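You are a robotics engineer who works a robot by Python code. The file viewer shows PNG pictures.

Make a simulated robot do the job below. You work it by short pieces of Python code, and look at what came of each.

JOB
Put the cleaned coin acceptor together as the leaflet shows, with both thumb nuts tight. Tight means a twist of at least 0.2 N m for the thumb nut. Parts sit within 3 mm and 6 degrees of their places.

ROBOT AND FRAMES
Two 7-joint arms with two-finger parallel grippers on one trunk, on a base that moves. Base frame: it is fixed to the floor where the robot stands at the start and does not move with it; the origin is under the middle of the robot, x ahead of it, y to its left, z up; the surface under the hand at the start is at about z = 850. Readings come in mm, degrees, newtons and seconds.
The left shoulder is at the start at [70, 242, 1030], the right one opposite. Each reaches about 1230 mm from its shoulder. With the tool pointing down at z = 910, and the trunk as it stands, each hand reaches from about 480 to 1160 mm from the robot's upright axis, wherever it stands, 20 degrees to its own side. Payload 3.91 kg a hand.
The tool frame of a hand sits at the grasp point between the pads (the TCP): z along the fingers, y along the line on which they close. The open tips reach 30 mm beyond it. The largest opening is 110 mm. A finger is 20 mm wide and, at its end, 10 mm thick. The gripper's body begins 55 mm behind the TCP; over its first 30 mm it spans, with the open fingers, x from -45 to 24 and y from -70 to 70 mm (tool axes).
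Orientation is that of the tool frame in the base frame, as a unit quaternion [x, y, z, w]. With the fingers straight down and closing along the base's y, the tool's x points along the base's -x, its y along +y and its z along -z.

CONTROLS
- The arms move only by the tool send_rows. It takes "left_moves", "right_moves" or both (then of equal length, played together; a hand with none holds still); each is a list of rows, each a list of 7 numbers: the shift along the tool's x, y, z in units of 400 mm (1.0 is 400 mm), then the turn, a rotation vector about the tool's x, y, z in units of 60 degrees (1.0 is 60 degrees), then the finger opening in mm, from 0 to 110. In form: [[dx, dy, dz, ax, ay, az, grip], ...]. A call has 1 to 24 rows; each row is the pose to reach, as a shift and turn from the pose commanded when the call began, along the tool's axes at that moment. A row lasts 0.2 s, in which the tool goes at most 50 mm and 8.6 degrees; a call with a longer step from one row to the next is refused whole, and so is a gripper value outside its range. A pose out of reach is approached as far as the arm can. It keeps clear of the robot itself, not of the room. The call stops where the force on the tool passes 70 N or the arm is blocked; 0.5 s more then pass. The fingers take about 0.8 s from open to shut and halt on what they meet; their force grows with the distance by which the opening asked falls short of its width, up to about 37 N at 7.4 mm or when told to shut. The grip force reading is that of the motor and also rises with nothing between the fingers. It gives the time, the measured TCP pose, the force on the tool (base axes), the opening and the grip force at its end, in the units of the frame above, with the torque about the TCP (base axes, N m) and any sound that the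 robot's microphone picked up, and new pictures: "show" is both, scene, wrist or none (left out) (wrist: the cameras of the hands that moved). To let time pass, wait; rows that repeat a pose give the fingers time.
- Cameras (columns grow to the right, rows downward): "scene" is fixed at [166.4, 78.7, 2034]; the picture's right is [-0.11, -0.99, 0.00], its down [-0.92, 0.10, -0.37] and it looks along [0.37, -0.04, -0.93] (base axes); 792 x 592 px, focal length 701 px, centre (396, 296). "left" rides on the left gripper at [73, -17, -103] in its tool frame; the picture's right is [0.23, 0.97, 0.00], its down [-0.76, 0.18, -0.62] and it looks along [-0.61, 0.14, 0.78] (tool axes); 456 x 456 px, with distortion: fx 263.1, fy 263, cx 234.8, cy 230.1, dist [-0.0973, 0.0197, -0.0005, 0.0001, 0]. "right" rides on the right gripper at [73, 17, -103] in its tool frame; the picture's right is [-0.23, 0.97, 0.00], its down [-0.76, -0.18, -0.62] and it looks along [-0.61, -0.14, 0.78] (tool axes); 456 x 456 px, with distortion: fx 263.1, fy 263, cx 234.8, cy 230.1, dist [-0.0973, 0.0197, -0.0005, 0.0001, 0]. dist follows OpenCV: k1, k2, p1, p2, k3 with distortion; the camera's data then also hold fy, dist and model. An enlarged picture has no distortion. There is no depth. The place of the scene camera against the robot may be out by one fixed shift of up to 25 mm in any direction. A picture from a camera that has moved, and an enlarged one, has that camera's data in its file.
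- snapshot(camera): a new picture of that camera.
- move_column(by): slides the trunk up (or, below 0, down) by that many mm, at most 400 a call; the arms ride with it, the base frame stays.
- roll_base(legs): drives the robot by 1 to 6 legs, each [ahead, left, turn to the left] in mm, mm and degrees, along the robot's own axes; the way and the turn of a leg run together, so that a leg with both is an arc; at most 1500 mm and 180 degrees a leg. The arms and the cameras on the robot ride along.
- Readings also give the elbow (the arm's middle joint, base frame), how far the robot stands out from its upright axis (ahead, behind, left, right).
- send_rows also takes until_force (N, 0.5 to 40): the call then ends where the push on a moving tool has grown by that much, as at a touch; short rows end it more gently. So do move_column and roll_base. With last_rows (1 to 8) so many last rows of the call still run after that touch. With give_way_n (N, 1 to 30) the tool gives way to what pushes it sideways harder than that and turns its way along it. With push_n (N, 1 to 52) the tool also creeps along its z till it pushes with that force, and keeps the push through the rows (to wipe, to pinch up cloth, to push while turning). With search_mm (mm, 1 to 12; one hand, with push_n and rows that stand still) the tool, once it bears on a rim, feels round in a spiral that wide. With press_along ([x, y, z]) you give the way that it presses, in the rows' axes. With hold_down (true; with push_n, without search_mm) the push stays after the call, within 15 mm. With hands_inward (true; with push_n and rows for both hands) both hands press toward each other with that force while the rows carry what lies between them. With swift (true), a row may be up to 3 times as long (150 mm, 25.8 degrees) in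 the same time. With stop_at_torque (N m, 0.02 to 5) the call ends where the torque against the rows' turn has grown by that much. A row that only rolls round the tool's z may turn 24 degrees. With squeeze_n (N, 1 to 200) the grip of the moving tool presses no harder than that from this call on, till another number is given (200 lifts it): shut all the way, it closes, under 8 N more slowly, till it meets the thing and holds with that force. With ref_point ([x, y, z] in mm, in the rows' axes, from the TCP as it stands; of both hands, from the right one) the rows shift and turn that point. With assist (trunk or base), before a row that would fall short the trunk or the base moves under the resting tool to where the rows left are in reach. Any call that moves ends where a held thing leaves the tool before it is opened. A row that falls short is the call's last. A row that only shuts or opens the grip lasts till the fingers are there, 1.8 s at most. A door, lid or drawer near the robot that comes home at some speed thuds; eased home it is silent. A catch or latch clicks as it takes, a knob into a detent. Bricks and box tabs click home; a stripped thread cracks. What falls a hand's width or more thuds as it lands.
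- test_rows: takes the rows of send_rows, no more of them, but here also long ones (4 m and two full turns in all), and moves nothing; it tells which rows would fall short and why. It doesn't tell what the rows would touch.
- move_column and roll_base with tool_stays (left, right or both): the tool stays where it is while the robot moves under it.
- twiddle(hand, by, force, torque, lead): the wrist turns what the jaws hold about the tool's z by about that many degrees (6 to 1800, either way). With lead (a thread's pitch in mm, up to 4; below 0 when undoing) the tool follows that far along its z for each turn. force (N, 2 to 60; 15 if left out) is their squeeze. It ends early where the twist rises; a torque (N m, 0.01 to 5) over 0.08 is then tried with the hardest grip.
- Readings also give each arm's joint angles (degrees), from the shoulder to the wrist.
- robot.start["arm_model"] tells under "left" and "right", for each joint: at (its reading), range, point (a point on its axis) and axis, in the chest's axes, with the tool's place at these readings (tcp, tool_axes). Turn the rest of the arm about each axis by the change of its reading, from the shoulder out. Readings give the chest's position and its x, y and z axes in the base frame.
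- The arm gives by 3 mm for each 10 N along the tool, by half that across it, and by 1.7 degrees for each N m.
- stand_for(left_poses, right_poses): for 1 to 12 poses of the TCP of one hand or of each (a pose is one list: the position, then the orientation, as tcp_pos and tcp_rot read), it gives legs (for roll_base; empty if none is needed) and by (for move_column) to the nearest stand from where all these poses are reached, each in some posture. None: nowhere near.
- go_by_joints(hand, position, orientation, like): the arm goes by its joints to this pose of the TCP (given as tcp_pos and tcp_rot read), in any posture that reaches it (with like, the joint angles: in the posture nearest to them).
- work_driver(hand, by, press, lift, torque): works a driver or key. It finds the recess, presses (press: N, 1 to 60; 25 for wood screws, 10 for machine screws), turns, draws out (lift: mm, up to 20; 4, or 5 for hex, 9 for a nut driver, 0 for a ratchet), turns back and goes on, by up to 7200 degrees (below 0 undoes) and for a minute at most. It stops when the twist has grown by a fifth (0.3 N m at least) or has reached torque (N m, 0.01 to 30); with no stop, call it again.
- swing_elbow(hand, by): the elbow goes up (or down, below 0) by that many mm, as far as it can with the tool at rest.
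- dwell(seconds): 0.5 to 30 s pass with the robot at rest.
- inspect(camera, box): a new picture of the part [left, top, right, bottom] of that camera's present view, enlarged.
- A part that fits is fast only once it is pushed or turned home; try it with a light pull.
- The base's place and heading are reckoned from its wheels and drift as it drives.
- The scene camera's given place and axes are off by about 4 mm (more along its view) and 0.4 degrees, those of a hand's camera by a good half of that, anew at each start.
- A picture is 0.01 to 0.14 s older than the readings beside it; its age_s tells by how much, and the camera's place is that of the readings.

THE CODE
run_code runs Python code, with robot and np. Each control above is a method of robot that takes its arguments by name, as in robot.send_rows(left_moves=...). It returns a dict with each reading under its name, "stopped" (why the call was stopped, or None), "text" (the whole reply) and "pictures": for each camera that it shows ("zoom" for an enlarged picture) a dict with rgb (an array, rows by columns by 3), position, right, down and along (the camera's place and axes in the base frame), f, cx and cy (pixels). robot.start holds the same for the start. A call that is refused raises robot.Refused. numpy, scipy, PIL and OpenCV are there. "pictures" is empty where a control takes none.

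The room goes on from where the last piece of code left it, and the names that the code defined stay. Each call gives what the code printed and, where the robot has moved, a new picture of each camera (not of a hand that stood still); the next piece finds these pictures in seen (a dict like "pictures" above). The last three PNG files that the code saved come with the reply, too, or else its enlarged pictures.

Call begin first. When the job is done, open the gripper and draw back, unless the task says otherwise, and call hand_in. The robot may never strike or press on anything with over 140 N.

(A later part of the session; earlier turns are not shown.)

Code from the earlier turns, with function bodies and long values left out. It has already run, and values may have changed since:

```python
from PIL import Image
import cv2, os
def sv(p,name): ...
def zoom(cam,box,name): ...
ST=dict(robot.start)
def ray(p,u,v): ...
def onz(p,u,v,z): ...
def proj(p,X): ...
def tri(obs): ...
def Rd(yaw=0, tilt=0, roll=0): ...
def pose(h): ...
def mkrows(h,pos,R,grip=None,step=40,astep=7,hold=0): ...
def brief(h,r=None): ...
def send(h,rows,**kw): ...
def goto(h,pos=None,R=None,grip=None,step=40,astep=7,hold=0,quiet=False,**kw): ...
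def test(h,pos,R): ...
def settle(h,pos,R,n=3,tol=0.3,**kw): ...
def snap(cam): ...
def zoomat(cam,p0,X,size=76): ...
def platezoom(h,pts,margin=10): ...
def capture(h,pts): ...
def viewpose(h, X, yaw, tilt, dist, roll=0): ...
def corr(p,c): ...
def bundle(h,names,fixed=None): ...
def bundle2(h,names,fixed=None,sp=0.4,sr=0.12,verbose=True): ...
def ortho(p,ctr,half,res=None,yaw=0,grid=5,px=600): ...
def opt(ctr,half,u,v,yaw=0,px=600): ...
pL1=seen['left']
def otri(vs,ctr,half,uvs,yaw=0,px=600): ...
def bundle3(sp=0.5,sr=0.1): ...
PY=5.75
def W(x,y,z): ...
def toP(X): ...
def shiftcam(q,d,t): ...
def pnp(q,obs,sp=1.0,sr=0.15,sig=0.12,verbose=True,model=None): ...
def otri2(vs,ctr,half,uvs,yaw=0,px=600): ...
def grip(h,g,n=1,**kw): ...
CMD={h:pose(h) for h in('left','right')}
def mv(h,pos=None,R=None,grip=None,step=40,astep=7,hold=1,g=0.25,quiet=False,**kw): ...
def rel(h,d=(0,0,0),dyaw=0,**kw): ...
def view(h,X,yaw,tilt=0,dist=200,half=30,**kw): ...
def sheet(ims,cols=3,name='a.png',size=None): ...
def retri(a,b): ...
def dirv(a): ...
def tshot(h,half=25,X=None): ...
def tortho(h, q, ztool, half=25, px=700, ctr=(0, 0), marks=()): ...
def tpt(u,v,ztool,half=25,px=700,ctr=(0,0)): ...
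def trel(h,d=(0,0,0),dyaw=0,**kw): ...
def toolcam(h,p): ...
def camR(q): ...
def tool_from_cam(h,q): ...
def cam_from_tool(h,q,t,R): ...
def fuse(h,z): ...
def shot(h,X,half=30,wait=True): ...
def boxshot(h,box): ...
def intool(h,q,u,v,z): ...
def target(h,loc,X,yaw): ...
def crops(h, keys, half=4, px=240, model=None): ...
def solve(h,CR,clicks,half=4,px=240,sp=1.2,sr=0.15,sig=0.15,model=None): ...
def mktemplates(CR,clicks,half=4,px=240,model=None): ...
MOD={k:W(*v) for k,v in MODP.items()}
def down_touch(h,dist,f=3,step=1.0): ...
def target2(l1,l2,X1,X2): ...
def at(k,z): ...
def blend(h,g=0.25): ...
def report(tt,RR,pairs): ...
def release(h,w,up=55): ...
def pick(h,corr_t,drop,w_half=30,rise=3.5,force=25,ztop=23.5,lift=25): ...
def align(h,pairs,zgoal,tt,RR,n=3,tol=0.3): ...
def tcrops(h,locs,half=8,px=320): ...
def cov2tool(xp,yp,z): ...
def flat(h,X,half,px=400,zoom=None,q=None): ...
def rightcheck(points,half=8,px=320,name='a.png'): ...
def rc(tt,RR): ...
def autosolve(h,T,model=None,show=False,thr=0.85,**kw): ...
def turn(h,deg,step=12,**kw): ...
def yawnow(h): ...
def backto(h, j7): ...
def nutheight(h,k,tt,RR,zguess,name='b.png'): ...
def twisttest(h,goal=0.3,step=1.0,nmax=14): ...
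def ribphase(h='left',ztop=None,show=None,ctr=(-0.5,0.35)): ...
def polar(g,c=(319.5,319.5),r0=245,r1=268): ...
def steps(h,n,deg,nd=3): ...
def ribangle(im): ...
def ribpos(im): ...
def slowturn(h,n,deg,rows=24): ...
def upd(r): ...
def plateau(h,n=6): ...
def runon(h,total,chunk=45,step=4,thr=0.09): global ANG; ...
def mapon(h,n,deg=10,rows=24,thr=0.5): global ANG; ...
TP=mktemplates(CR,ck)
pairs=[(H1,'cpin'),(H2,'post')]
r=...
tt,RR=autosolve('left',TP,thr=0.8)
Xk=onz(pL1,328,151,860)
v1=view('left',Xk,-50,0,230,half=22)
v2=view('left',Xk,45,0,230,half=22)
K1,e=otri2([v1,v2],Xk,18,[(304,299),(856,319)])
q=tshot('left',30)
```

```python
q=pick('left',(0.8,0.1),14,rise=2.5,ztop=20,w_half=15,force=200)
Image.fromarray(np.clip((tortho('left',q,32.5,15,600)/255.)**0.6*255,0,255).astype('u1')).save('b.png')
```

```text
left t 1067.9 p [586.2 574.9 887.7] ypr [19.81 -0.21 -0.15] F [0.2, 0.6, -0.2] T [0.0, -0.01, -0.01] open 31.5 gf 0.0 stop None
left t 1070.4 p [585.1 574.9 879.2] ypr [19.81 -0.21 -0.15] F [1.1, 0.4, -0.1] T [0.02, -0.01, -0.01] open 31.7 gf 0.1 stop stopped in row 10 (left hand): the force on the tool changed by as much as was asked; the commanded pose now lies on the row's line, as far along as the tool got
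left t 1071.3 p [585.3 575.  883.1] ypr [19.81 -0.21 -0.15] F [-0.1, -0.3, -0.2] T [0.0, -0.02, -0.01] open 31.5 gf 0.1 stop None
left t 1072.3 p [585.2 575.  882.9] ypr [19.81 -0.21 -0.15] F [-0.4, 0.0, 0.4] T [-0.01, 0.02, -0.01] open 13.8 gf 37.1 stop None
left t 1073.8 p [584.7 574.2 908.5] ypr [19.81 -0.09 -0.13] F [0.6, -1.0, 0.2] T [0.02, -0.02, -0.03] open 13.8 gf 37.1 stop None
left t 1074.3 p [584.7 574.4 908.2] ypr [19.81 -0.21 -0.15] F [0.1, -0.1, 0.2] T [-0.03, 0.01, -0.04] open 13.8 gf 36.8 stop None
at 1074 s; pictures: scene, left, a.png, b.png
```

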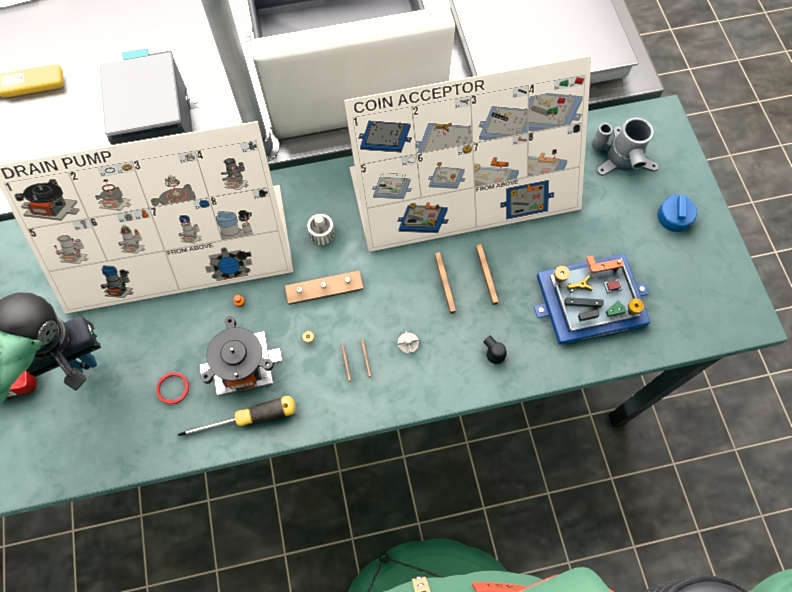

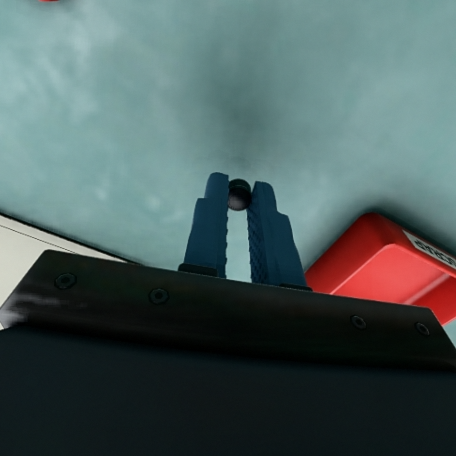

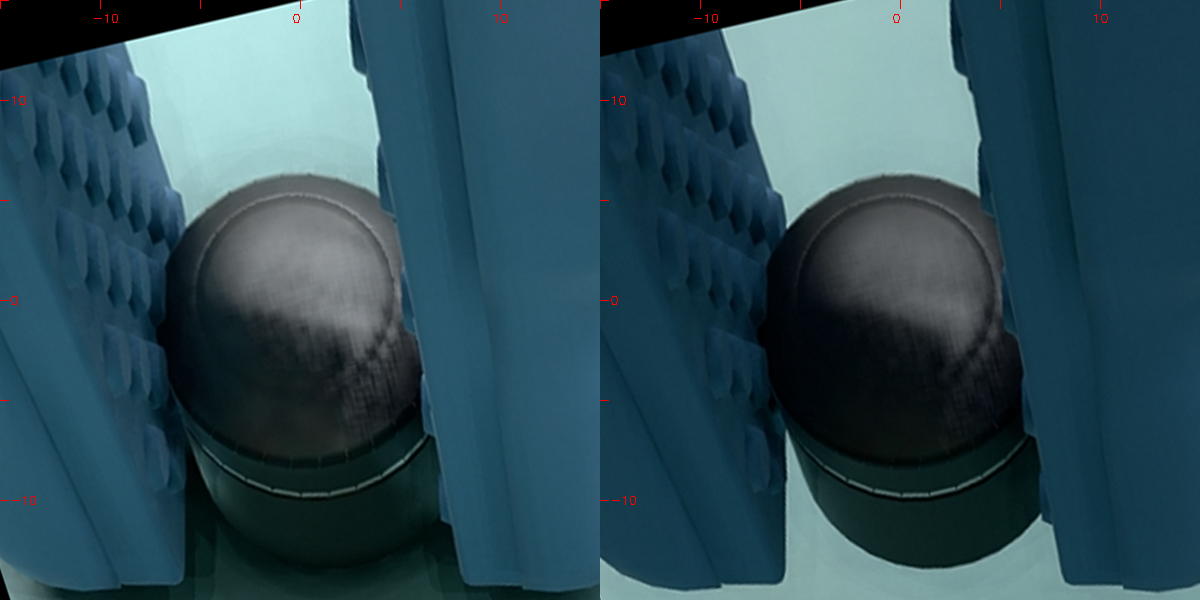

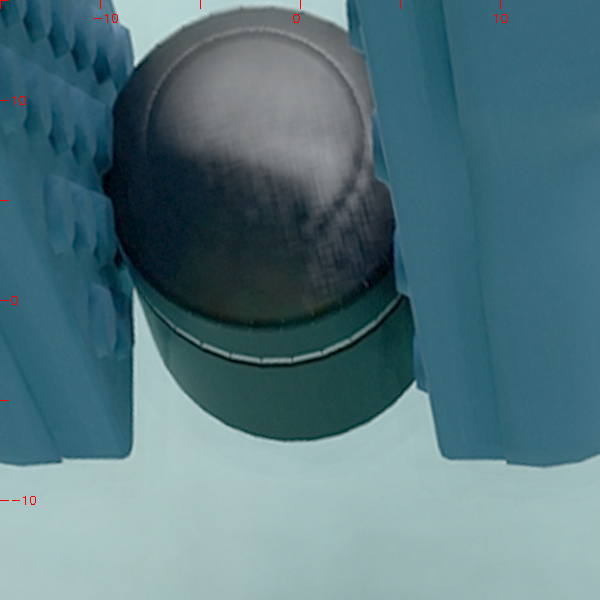

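```python
HK=np.array([-0.3,0.25,32.9])
pos,R=target('left',HK,at('post',914),-55); print(pos)
mv('left',[570,560,1040],Rd(10))
mv('left',[570,100,1040],Rd(-30))
mv('left',[pos[0],pos[1],1020],R); print(ST['left_elbow'])
mv('left',pos+[0,0,18],R,step=20)
mv('left',pos,R,step=4,until_force=4)
CR=crops('left',['pivot','rail1','rail2','stopA','stopB','green1','green2','cpin'])
```

```text
[ 657.29 -379.97  946.9 ]
left t 1075.7 p [ 570.1  560.2 1040.2] ypr [10.21  0.1   0.12] F [0.0, -0.7, -0.1] T [0.02, -0.02, 0.01] open 13.8 gf 37.0 stop None
left t 1078.7 p [ 572.8  102.3 1040.8] ypr [-30.02   0.11  -0.03] F [0.5, -0.9, 0.7] T [-0.01, 0.0, 0.02] open 13.8 gf 37.3 stop None
left t 1081.9 p [ 661.9 -379.9 1019.8] ypr [-54.51  -0.21  -0.15] F [-0.1, 0.7, -0.7] T [-0.03, 0.03, 0.02] open 13.8 gf 37.8 stop None
[594.5, 123.0, 1267.1]
left t 1083.5 p [ 657.9 -381.9  966.2] ypr [-55.13   0.1   -0.05] F [-0.2, -1.0, -0.5] T [0.0, 0.0, 0.0] open 13.8 gf 36.9 stop None
left t 1084.9 p [ 658.2 -380.   945.6] ypr [-55.13   0.1   -0.05] F [-0.4, -0.5, -0.3] T [0.0, -0.03, 0.0] open 13.8 gf 36.9 stop None
rail1 out
at 1085 s; pictures: scene, left, a.png
```

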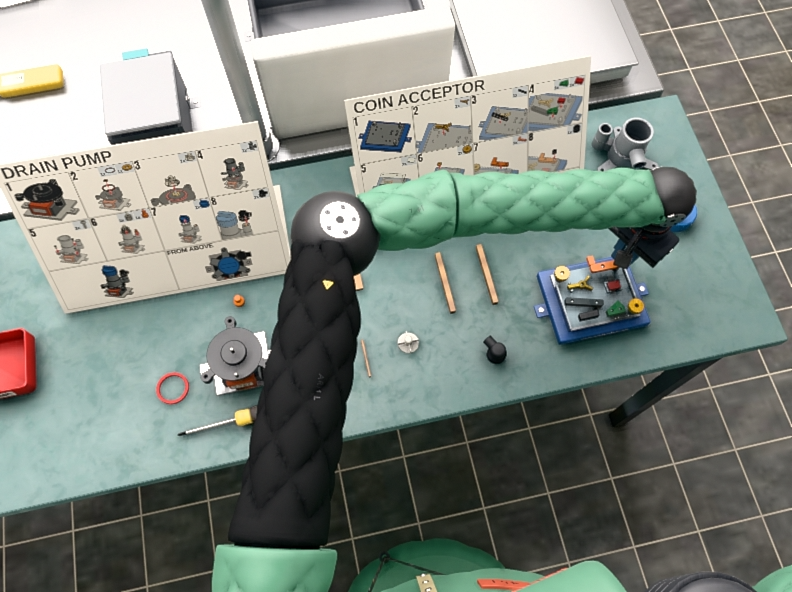

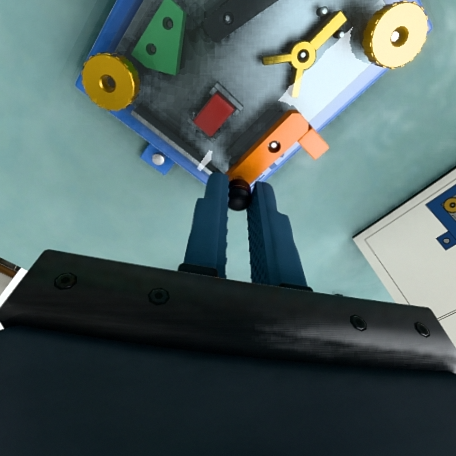

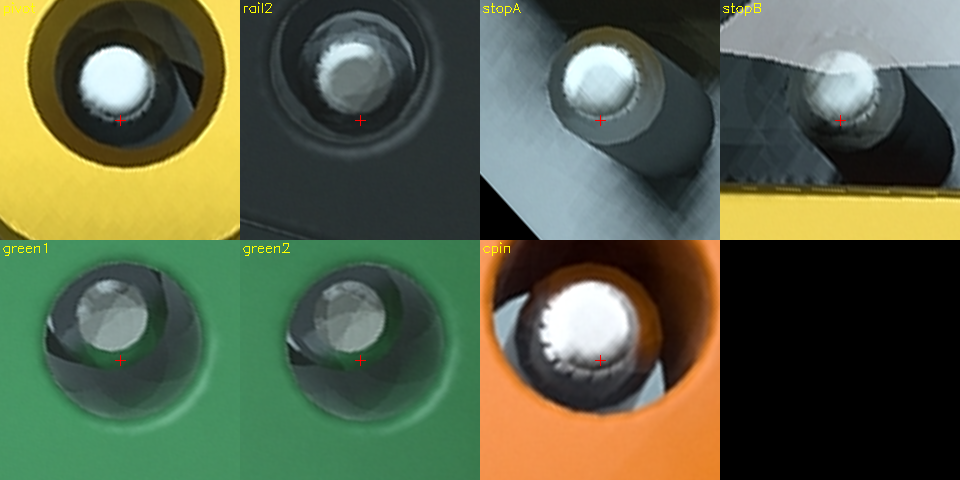

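```python
ck=dict(pivot=(117,80),rail2=(355,77),stopA=(600,79),stopB=(840,82),green1=(112,315),green2=(349,316),cpin=(587,324))
tt,RR=solve('left',CR,ck); TP=mktemplates(CR,ck); pairs=[(HK,'post')]
d,dy=report(tt,RR,pairs)
print(d,dy); brief('left')
```

```text
d [-1.35 -0.34  0.62  0.04  0.01  0.03] res [-0.02 -0.04  0.03 -0.01  0.   -0.06  0.02 -0.02  0.03 -0.01  0.03  0.05 -0.12  0.09]
   off (plate axes) [-0.85  0.21] z 913.46
   correction [ 0.87 -0.13  0.  ] 0 tilt [-55.1    0.15  -0.1 ]
[ 0.87 -0.13  0.  ] 0
left t 1085.4 p [ 658.1 -379.9  945.7] ypr [-55.13   0.1   -0.05] F [-0.4, 0.2, -0.6] T [0.0, 0.0, -0.01] open 13.8 gf 37.6 stop None
at 1085 s; pictures: none, as the robot has not moved
```

```python
tt,RR=align('left',pairs,910.5,tt,RR,tol=0.5); brief('left')
```

```text
off (plate axes) [-0.85  0.21] z 913.46
   correction [ 0.87 -0.13  0.  ] 0 tilt [-55.1    0.15  -0.1 ]
scores [1.0, 0.99, 0.99, 0.89, 0.98, 0.98, 1.0]
d [-1.35  0.7   0.42  0.06 -0.    0.04] res [-0.01 -0.04  0.05 -0.02 -0.03 -0.05  0.04 -0.04  0.02  0.    0.05  0.04 -0.13  0.09]
   off (plate axes) [0.02 0.05] z 911.5
   correction [-0.02 -0.05  0.  ] 0 tilt [-55.11   0.13  -0.09]
left t 1086.8 p [ 659.2 -380.   944.2] ypr [-55.13   0.1   -0.05] F [0.2, 0.1, -0.1] T [0.0, 0.02, 0.01] open 13.8 gf 37.1 stop None
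at 1087 s; pictures: scene, 1791_zoom.png, 1792_zoom.png, 1793_zoom.png
```

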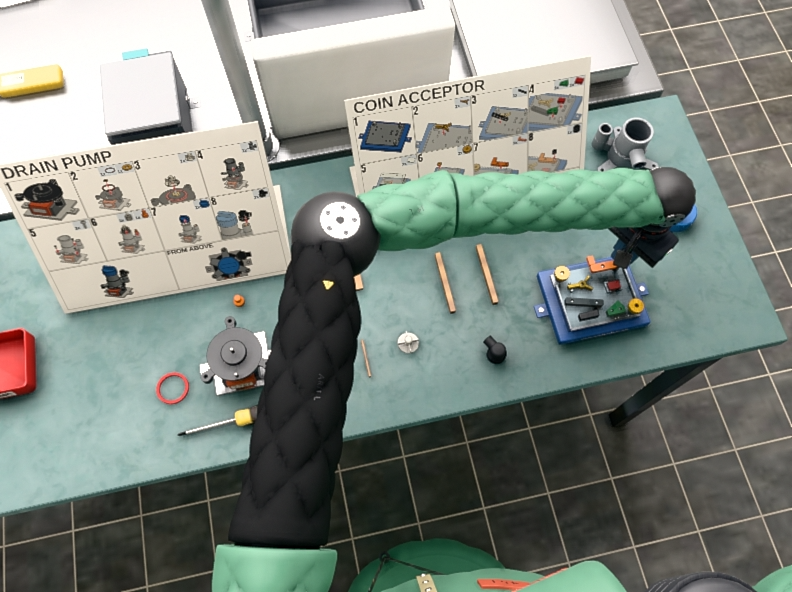

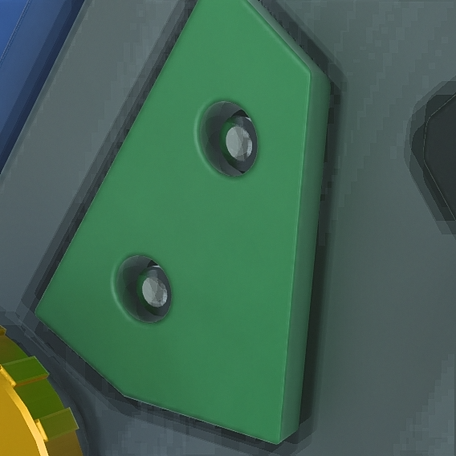

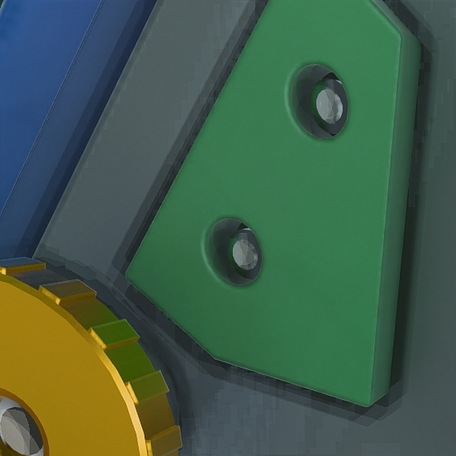

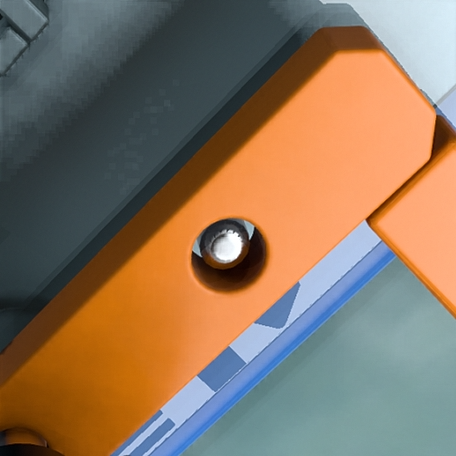

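```python
r=rel('left',[0,0,-11],step=0.5,until_force=5)
tt,RR=autosolve('left',TP,show=False); d,dy=report(tt,RR,pairs); brief('left')
q=tshot('left',28)
```

```text
left t 1091.6 p [ 658.4 -380.9  934.4] ypr [-55.13   0.1   -0.05] F [-0.5, 0.5, 0.4] T [0.02, 0.03, -0.02] open 13.8 gf 37.0 stop None
scores [0.99, 0.97, 0.99, 0.97, 0.96, 0.97, 0.96]
d [-1.15  0.66 -0.06  0.05 -0.01  0.04] res [-0.02 -0.03  0.02 -0.03 -0.04 -0.08  0.07  0.02  0.04 -0.01  0.04  0.07 -0.11  0.04]
   off (plate axes) [-0.05  0.18] z 901.7
   correction [ 0.07 -0.17  0.  ] 0 tilt [-55.14   0.1   -0.06]
left t 1092.1 p [ 658.4 -380.9  934.4] ypr [-55.13   0.1   -0.05] F [-1.2, 0.6, 1.4] T [-0.01, 0.02, -0.02] open 13.8 gf 36.9 stop None
at 1093 s; pictures: scene, left, 1803_zoom.png, 1804_zoom.png, 1807_zoom.png
```

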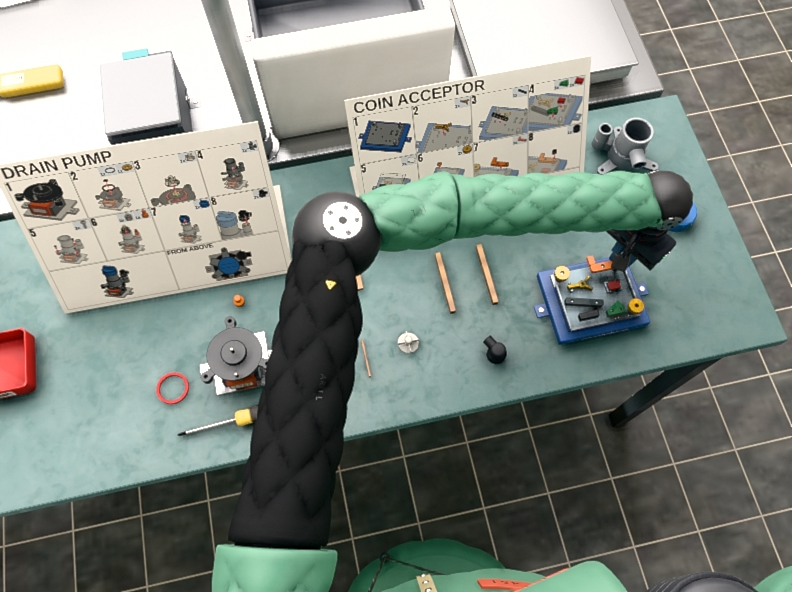

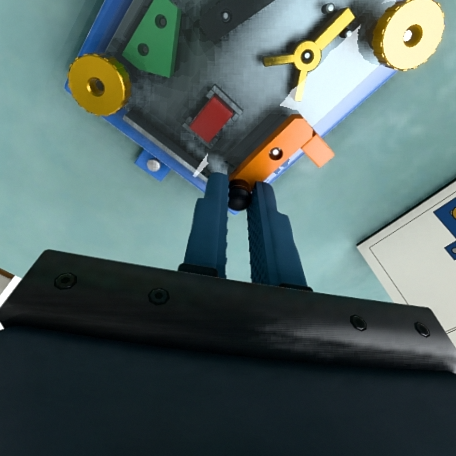

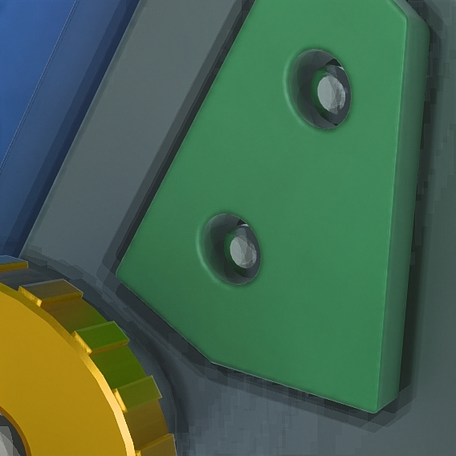

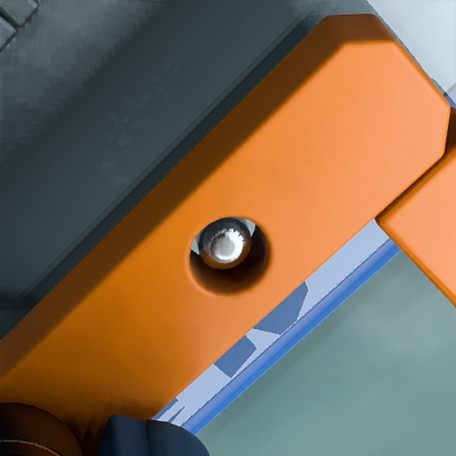

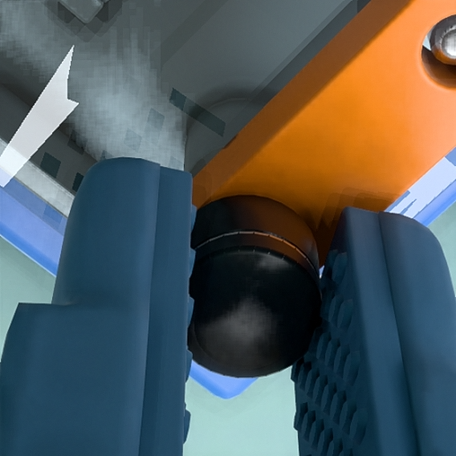

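```python
r=rel('left',[0,0,-6],step=0.4,until_force=10); print(r['text'][:900])
tt,RR=autosolve('left',TP,show=False); d,dy=report(tt,RR,pairs); brief('left')
q=tshot('left',28)
```

```text
NEW KEY heard snap
  >> heard: snap
left t 1095.3 p [ 657.7 -380.6  935.6] ypr [-55.28   0.15  -0.21] F [-3.0, 0.7, 1.2] T [0.01, 0.09, 0.01] open 13.8 gf 36.7 stop stopped in row 11 (left hand): the force on the tool changed by as much as was asked; the commanded pose now lies on the row's line, as far along as the tool got
clock: 1095.3
left_tcp_pos: [657.7, -380.6, 935.6]
left_tcp_rot: [0.464, 0.886, -0.001, -0.002]
left_force: [-3.0, 0.7, 1.2]
left_torque: [0.01, 0.09, 0.01]
left_opening: 13.8
left_gripper_force: 36.7
left_joint angles: [94.0, -9.6, -101.4, 79.4, 96.0, -78.6, 32.8]
left_elbow: [596.1, 115.6, 1224.0]
right_tcp_pos: [557.9, -618.5, 1099.7]
right_tcp_rot: [-0.069, 0.998, 0.0, -0.002]
right_force: [0.1, 1.0, 0.5]
right_torque: [0.0, -0.03, -0.01]
right_opening: 20.6
right_gripper_force: 0.1
right_joint angles: [86.8, 91.8, -75.1, 116.3, -85.1, 100.4, -163.1]
right_elbow: [88.7, -783.3, 1203.1]
left joints allow a turn about the tool's z of: [200.0, -140.0]
trunk travel left (down, up): [-641.0, 299.0]
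robot x, y, heading: [1.9, 0.3, -0.2]
stands out: [718.0, 270.0, 314.0, 871.0]
chest position: [7.5, -7.8, 1196.4]
chest axes: [[1.0, 0.0, -0.0074], [0.0, 1.0, 0.0064], [0.0074, -0.0064, 1.0]]

scores [0.99, 0.97, 0.99, 0.94, 0.97, 0.96, 0.97]
d [ 0.1   0.89 -0.7   0.06 -0.05  0.1 ] res [-0.02 -0.08  0.01 -0.05 -0.02 -0.08  0.06 -0.    0.04  0.02  0.09  0.11 -0.15  0.06]
   off (plate axes) [-0.55  0.46] z 902.32
   correction [ 0.59 -0.41  0.  ] 0 tilt [-55.18   0.27  -0.33]
left t 1095.8 p [ 657.7 -380.6  935.6] ypr [-55.28   0.3   -0.42] F [-3.0, 1.6, 1.2] T [-0.03, 0.05, -0.01] open 13.8 gf 36.7 stop None
at 1096 s; pictures: scene, 1817_zoom.png, 1818_zoom.png, 1821_zoom.png
```

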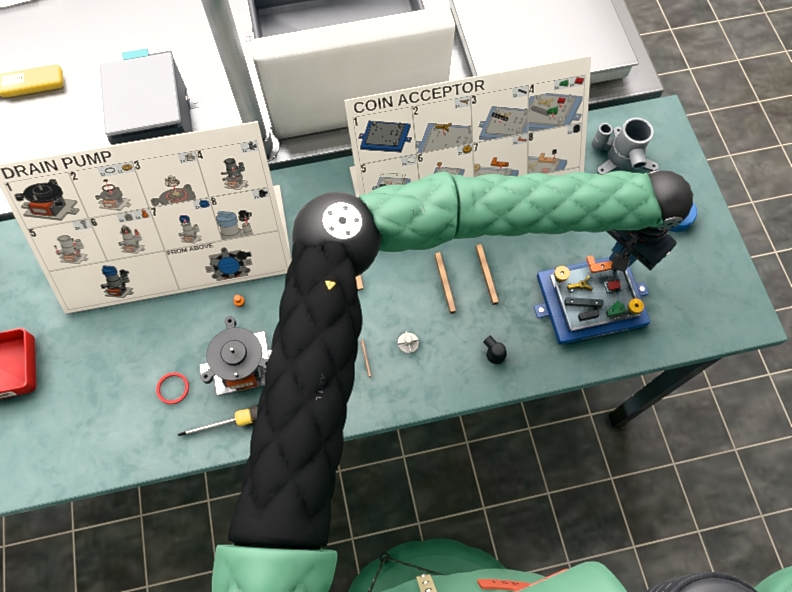

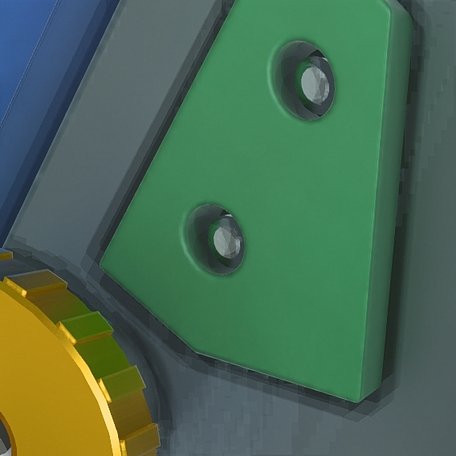

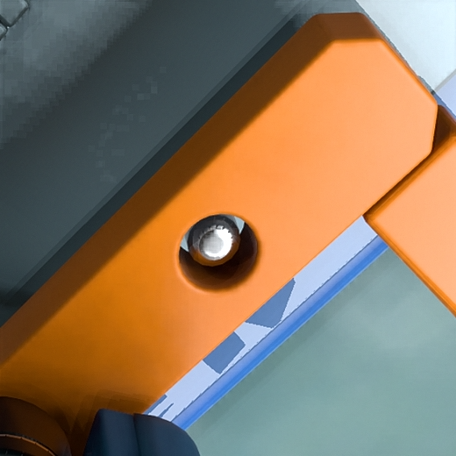

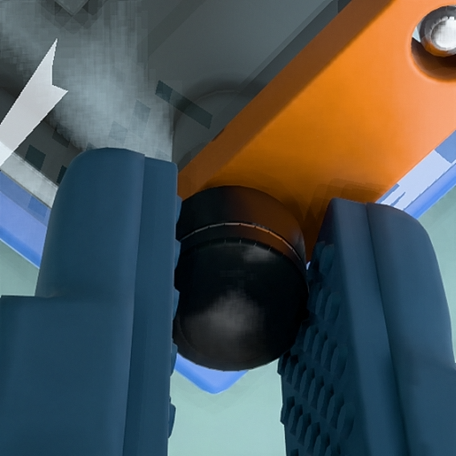

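```python
CMD['left']=pose('left')
r=send('left',[[0,0,0,0,0,0,0]]*10,push_n=12); brief('left'); CMD['left']=pose('left')
tt,RR=autosolve('left',TP,show=False); d,dy=report(tt,RR,pairs)
r=rel('left',[0,0,5],step=0.4,until_force=3); 
tt,RR=autosolve('left',TP,show=False); d,dy=report(tt,RR,pairs); brief('left')
q=tshot('left',28)
```

```text
left t 1098.4 p [ 657.6 -380.5  935.5] ypr [-55.28   0.15  -0.21] F [-1.8, 1.0, 11.9] T [0.03, 0.02, -0.03] open 13.8 gf 36.5 stop None
scores [0.99, 0.98, 0.99, 0.89, 0.97, 0.97, 0.97]
d [-0.26  0.92  0.04  0.06 -0.03  0.09] res [-0.03 -0.08 -0.02 -0.02 -0.01 -0.06  0.06 -0.    0.06  0.01  0.05  0.08 -0.11  0.06]
   off (plate axes) [-0.62  0.44] z 902.25
   correction [ 0.66 -0.38  0.  ] 0 tilt [-55.16   0.12  -0.12]
  NEW KEY stopped in row 2 (left hand) the force on the tool changed by as much as was asked; the commanded pose now lies on the row's line, as far along as the tool got
left t 1099.9 p [ 657.6 -380.5  935.6] ypr [-55.18   0.05  -0.15] F [-0.8, 0.2, -0.6] T [-0.03, -0.02, 0.02] open 13.8 gf 37.2 stop stopped in row 2 (left hand): the force on the tool changed by as much as was asked; the commanded pose now lies on the row's line, as far along as the tool got
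scores [0.99, 0.97, 0.99, 0.94, 0.98, 0.97, 0.97]
d [-0.31  0.99  0.13  0.06 -0.03  0.05] res [-0.01 -0.06  0.02 -0.04 -0.04 -0.07  0.07  0.01  0.04  0.01  0.05  0.08 -0.13  0.06]
   off (plate axes) [-0.58  0.5 ] z 902.38
   correction [ 0.63 -0.44  0.  ] 0 tilt [-55.14   0.17  -0.15]
left t 1100.4 p [ 657.7 -380.5  935.6] ypr [-55.18   0.15  -0.21] F [-4.4, 0.4, 1.4] T [0.02, 0.04, 0.01] open 13.8 gf 37.0 stop None
at 1101 s; pictures: scene, 1841_zoom.png, 1842_zoom.png, 1845_zoom.png
```

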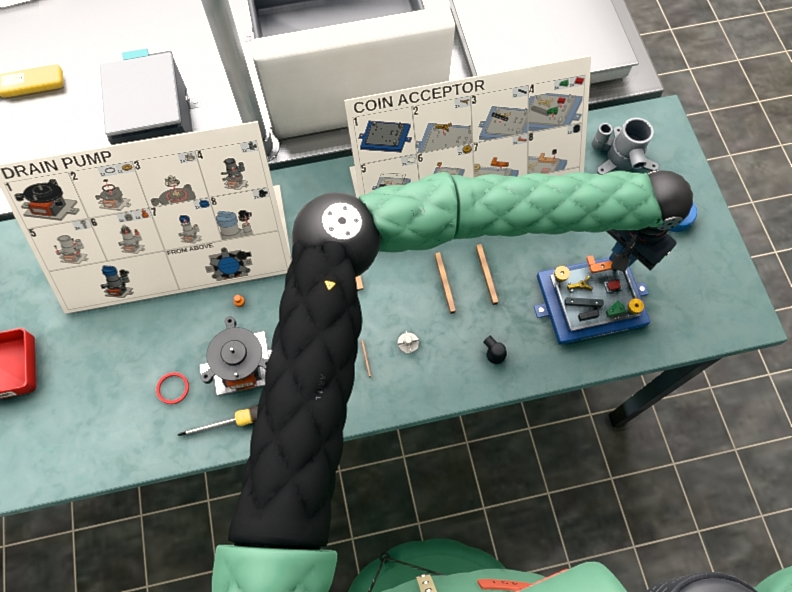

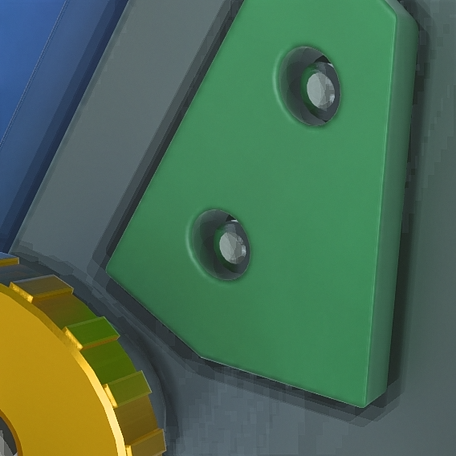

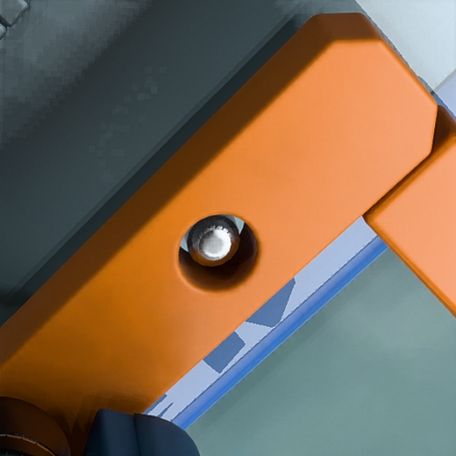

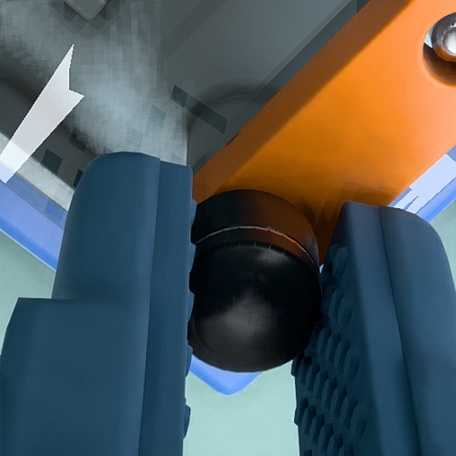

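```python
CMD['left']=pose('left')
r=rel('left',[0,0,1.6],step=0.4,hold=4); 
tt,RR=autosolve('left',TP,show=False); d,dy=report(tt,RR,pairs); brief('left')
r=rel('left',[0,0,-1.6],step=0.4,hold=4);
tt,RR=autosolve('left',TP,show=False); d,dy=report(tt,RR,pairs); brief('left')
```

```text
left t 1102.8 p [ 657.7 -380.5  935.6] ypr [-55.13   0.25  -0.26] F [-4.3, -0.3, -3.1] T [0.01, 0.06, -0.01] open 13.8 gf 37.0 stop None
scores [1.0, 0.98, 0.99, 0.96, 0.97, 0.96, 0.97]
d [-0.78  0.57  0.19  0.07 -0.02 -0.01] res [-0.04 -0.08  0.02 -0.04 -0.02 -0.09  0.07  0.06  0.02  0.01  0.08  0.04 -0.14  0.08]
   off (plate axes) [-0.54  0.5 ] z 902.35
   correction [ 0.59 -0.44  0.  ] 0 tilt [-55.13   0.27  -0.23]
left t 1103.3 p [ 657.7 -380.5  935.6] ypr [-55.03   0.15  -0.21] F [-4.1, 0.1, -3.3] T [-0.02, 0.06, 0.01] open 13.8 gf 37.0 stop None
left t 1105.2 p [ 657.5 -380.6  935.6] ypr [-55.13   0.     0.  ] F [-2.2, 0.4, 2.9] T [0.02, 0.0, 0.02] open 13.8 gf 37.2 stop None
scores [0.99, 0.97, 0.99, 0.86, 0.97, 0.97, 0.98]
d [-1.04  0.49 -0.28  0.07 -0.03  0.05] res [-0.06 -0.06  0.   -0.01 -0.03 -0.09  0.1   0.02  0.05  0.    0.07  0.06 -0.14  0.05]
   off (plate axes) [-0.53  0.54] z 902.31
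   correction [ 0.58 -0.48  0.  ] 0 tilt [-55.09   0.05   0.07]
left t 1105.7 p [ 657.5 -380.6  935.6] ypr [-55.13   0.     0.  ] F [-1.0, 1.3, 1.8] T [0.03, 0.01, 0.04] open 13.8 gf 37.4 stop None
at 1106 s; pictures: scene, 1864_zoom.png, 1865_zoom.png, 1866_zoom.png
```

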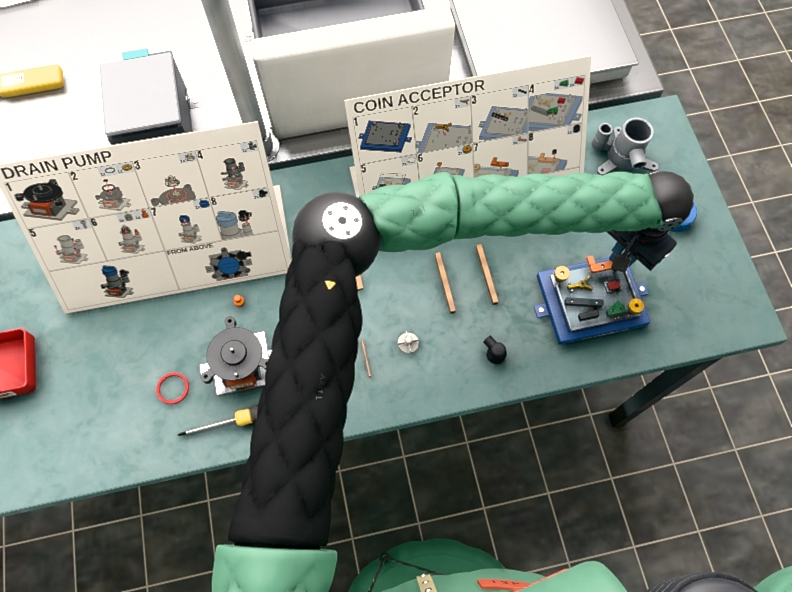

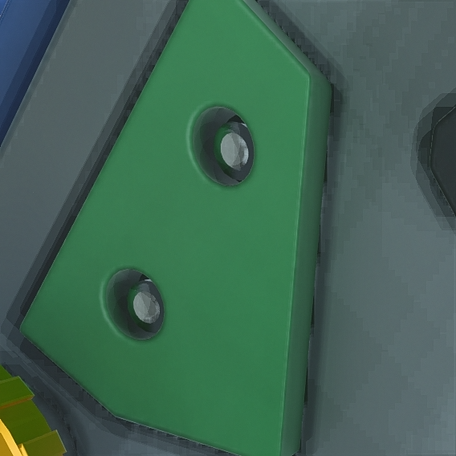

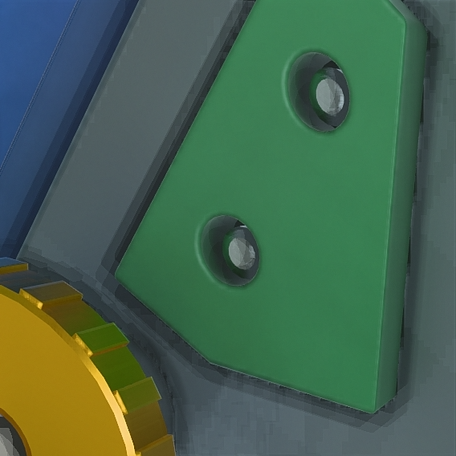

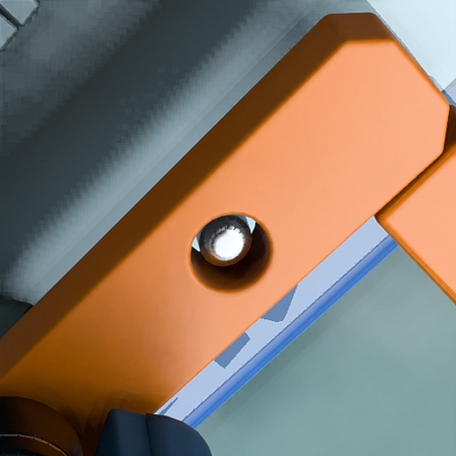

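```python
release('left',23,up=80)
q=shot('left',W(0,0,895) if False else (MOD['studTL']+MOD['studBR'])/2,80)
print({k:np.round(v,1) for k,v in MOD.items()})
```

```text
left t 1106.7 p [ 657.7 -380.7  935.2] ypr [-55.13   0.05   0.1 ] F [-0.2, 0.1, -0.2] T [0.03, 0.03, -0.04] open 22.8 gf 0.2 stop None
left t 1109.5 p [ 659.3 -380.8 1014.3] ypr [-55.13   0.1   -0.05] F [-0.3, -0.9, 1.0] T [-0.04, 0.04, 0.0] open 22.8 gf 0.0 stop None
{'rail1': array([ 600.1, -286.3,  885.7]), 'stopA': array([ 621.3, -291.3,  885.7]), 'stopB': array([ 635.7, -289.8,  885.7]), 'pivot': array([ 630.4, -310.4,  885.7]), 'rail2': array([ 592.2, -329.5,  885.7]), 'green1': array([ 574.4, -352.2,  885.7]), 'green2': array([ 576. , -367.1,  885.7]), 'studBR': array([ 572.3, -390.8,  900.6]), 'studTL': array([ 649. , -274.4,  900.6]), 'post': array([ 657.7, -380.1,  908.6]), 'pkTL': array([ 631. , -352.3,  883.7]), 'pkBL': array([ 610.1, -354.4,  883.7]), 'pkTR': array([ 633.9, -381. ,  883.7]), 'pkBR': array([ 613. , -383.1,  883.7]), 'cpin': array([ 655.2, -350.7,  898.3])}
at 1110 s; pictures: scene, left, 1873_zoom.png
```

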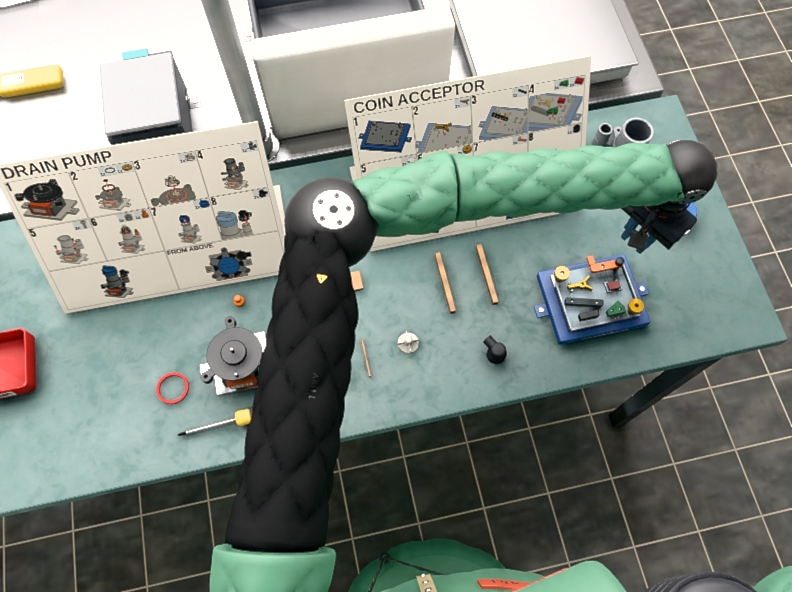

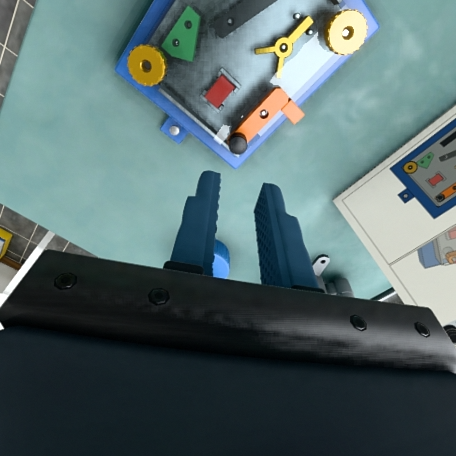

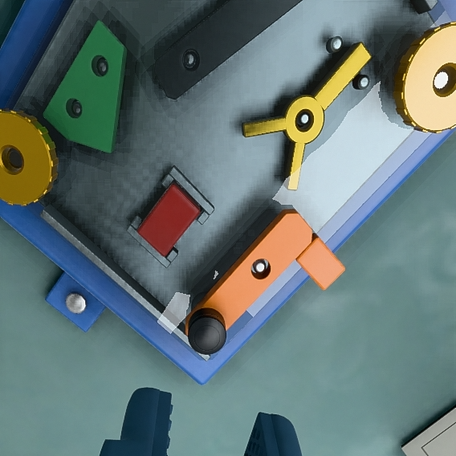

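```python
for yaw,tilt in ((0,0),(0,25),(0,-25),(-55,25),(-55,-25),(-90,25),(-90,-25)):
    pos,R=viewpose('left',MOD['post']+[0,0,-6],yaw,tilt,230)
    cam=pos+R.apply([73,-17,-103]); v=MOD['post']-cam
    print(yaw,tilt,'tcp',pos.round(0),'tip',(pos+R.apply([0,0,30])).round(0),'cam',cam.round(0),'elev',np.degrees(np.arcsin(-v[2]/np.linalg.norm(v))).round(0))
```

```text
0 0 tcp [ 627. -396. 1002.] tip [ 627. -396.  972.] cam [ 554. -413. 1105.] elev 61.0
0 25 tcp [ 671. -396. 1006.] tip [ 659. -396.  979.] cam [ 649. -413. 1130.] elev 81.0
0 -25 tcp [ 587. -396.  979.] tip [ 600. -396.  952.] cam [ 478. -413. 1042.] elev 36.0
-55 25 tcp [ 652. -401. 1006.] tip [ 645. -390.  979.] cam [ 625. -392. 1130.] elev 81.0
-55 -25 tcp [ 604. -332.  979.] tip [ 611. -342.  952.] cam [ 527. -252. 1042.] elev 36.0
-90 25 tcp [ 641. -394. 1006.] tip [ 641. -381.  979.] cam [ 624. -371. 1130.] elev 81.0
-90 -25 tcp [ 641. -310.  979.] tip [ 641. -323.  952.] cam [ 624. -200. 1042.] elev 36.0
at 1110 s; pictures: none, as the robot has not moved
```

```python
pos,R=viewpose('left',MOD['post']+[0,0,-6],-20,-38,290)
print(pos,(pos+R.apply([0,0,30])),pos+R.apply([73,-17,-103]))
mv('left',pos+[0,0,30],R); mv('left',pos,R)
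q1=shot('left',MOD['post']+[0,12,-8],34)
q2=shot('left',(MOD['studTL']+MOD['studBR'])/2+[0,0,-10],90)
```

```text
[ 517.91 -355.93  986.6 ] [ 535.26 -362.24  962.96] [ 398.45 -330.54 1022.82]
left t 1112.3 p [ 520.  -359.1 1015.2] ypr [-19.8  -38.24   0.16] F [0.4, -0.4, 0.6] T [0.01, 0.03, 0.03] open 22.8 gf 0.1 stop None
left t 1113.2 p [ 517.4 -357.8  984.5] ypr [-19.79 -38.14   0.14] F [0.2, 0.3, 0.4] T [0.01, -0.02, -0.03] open 22.8 gf 0.1 stop None
at 1114 s; pictures: scene, left, 1879_zoom.png, 1882_zoom.png
```

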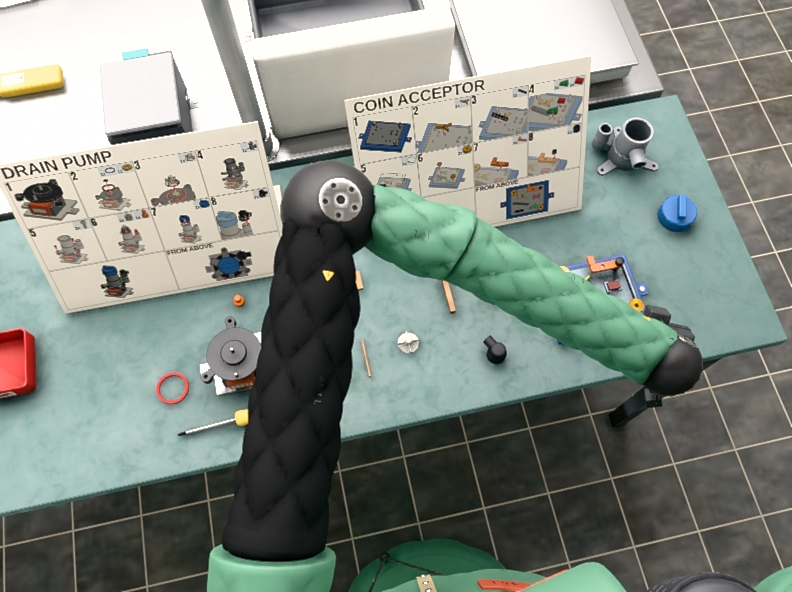

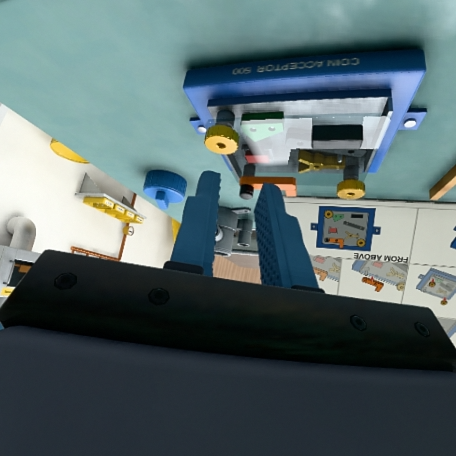

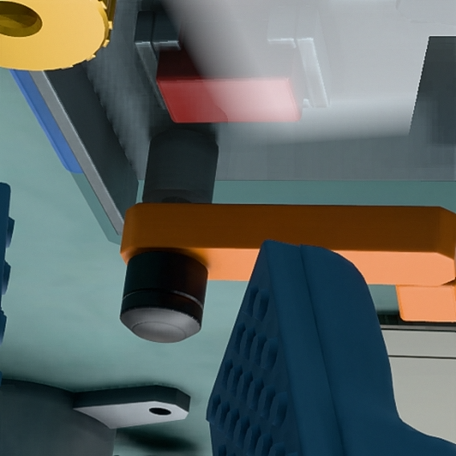

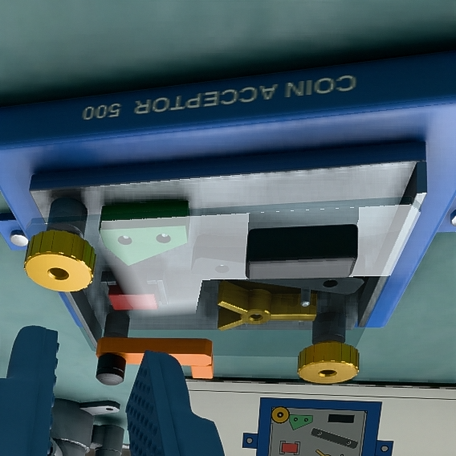

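```python
ctr=(MOD['studTL']+MOD['studBR'])/2
rel('left',[0,0,50],step=20,quiet=True)
pos,R=viewpose('left',ctr,0,15,300); print(pos)
mv('left',pos,R)
q=shot('left',ctr,115)
A=ortho(q,[ctr[0],ctr[1],888],105,yaw=PY,px=700,grid=0)
from PIL import Image
Image.fromarray(A).save('final_top.png')
# leaflet
pos,R=viewpose('left',[790,-220,900],0,-25,330); print(pos)
mv('left',[pos[0],pos[1],max(pos[2],1040)],R)
r=robot.snapshot(camera='left')
```

```text
[ 591.65 -359.13 1072.3 ]
left t 1117.7 p [ 590.5 -357.9 1070.9] ypr [ 0.12 14.7   0.02] F [0.6, -0.2, -0.3] T [0.01, -0.01, -0.01] open 22.8 gf 0.1 stop None
[ 641.6  -250.92 1037.49]
left t 1120.1 p [ 641.6 -247.7 1039.8] ypr [ -0.05 -25.07   0.25] F [0.6, 0.0, 0.1] T [-0.02, -0.01, -0.02] open 22.8 gf 0.0 stop None
at 1120 s; pictures: scene, left, final_top.png
```

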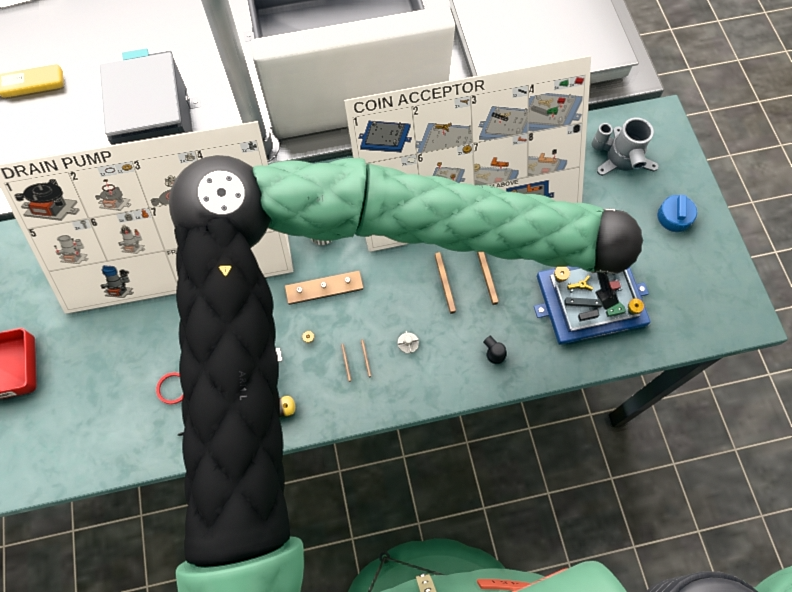

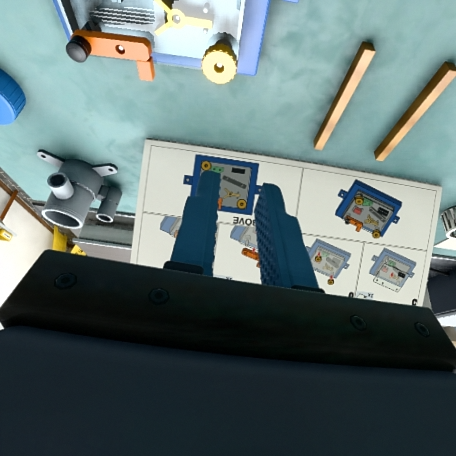

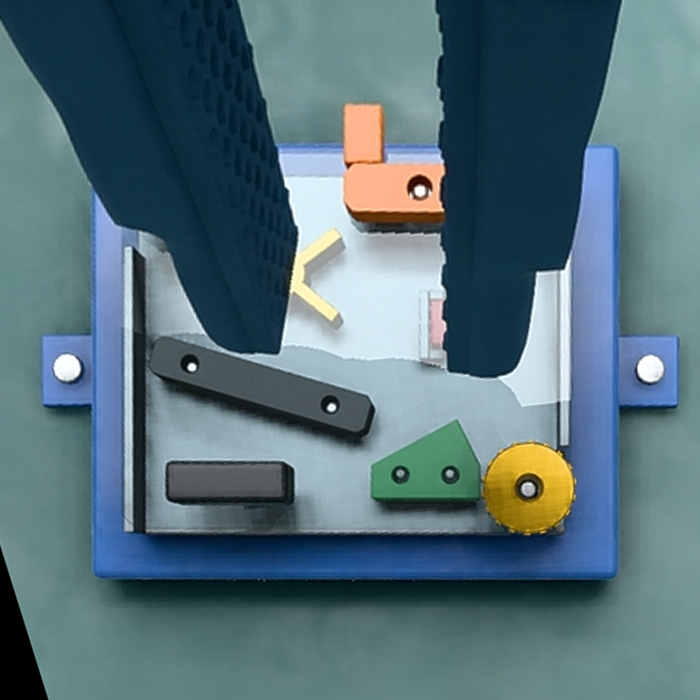

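```python
grip('left',110,n=5)
upd(robot.dwell(seconds=0.5))
p=robot.inspect(camera='left',box=[175,140,275,240])['pictures']['zoom']; L1=np.rot90(p['rgb'],2)
p=robot.inspect(camera='left',box=[325,165,415,255])['pictures']['zoom']; L2=np.rot90(p['rgb'],2)
pos,R=viewpose('left',ctr+[45,0,0],0,10,300); print(pos)
mv('left',pos,R)
q=shot('left',ctr,115)
A=ortho(q,[ctr[0],ctr[1],888],105,yaw=PY,px=700,grid=0)
Image.fromarray(A).save('final_top.png')
Image.fromarray(np.hstack([cv2.resize(np.ascontiguousarray(L1),(700,700),interpolation=cv2.INTER_CUBIC),cv2.resize(np.ascontiguousarray(L2),(700,700),interpolation=cv2.INTER_CUBIC)])).save('leaf_final.png')
```

```text
[ 621.76 -359.13 1069.99]
left t 1124.3 p [ 619.9 -358.7 1071.4] ypr [0.12 9.76 0.01] F [0.5, 0.0, -0.6] T [0.02, -0.01, -0.01] open 109.9 gf 0.1 stop None
at 1125 s; pictures: scene, left, final_top.png, leaf_final.png
```

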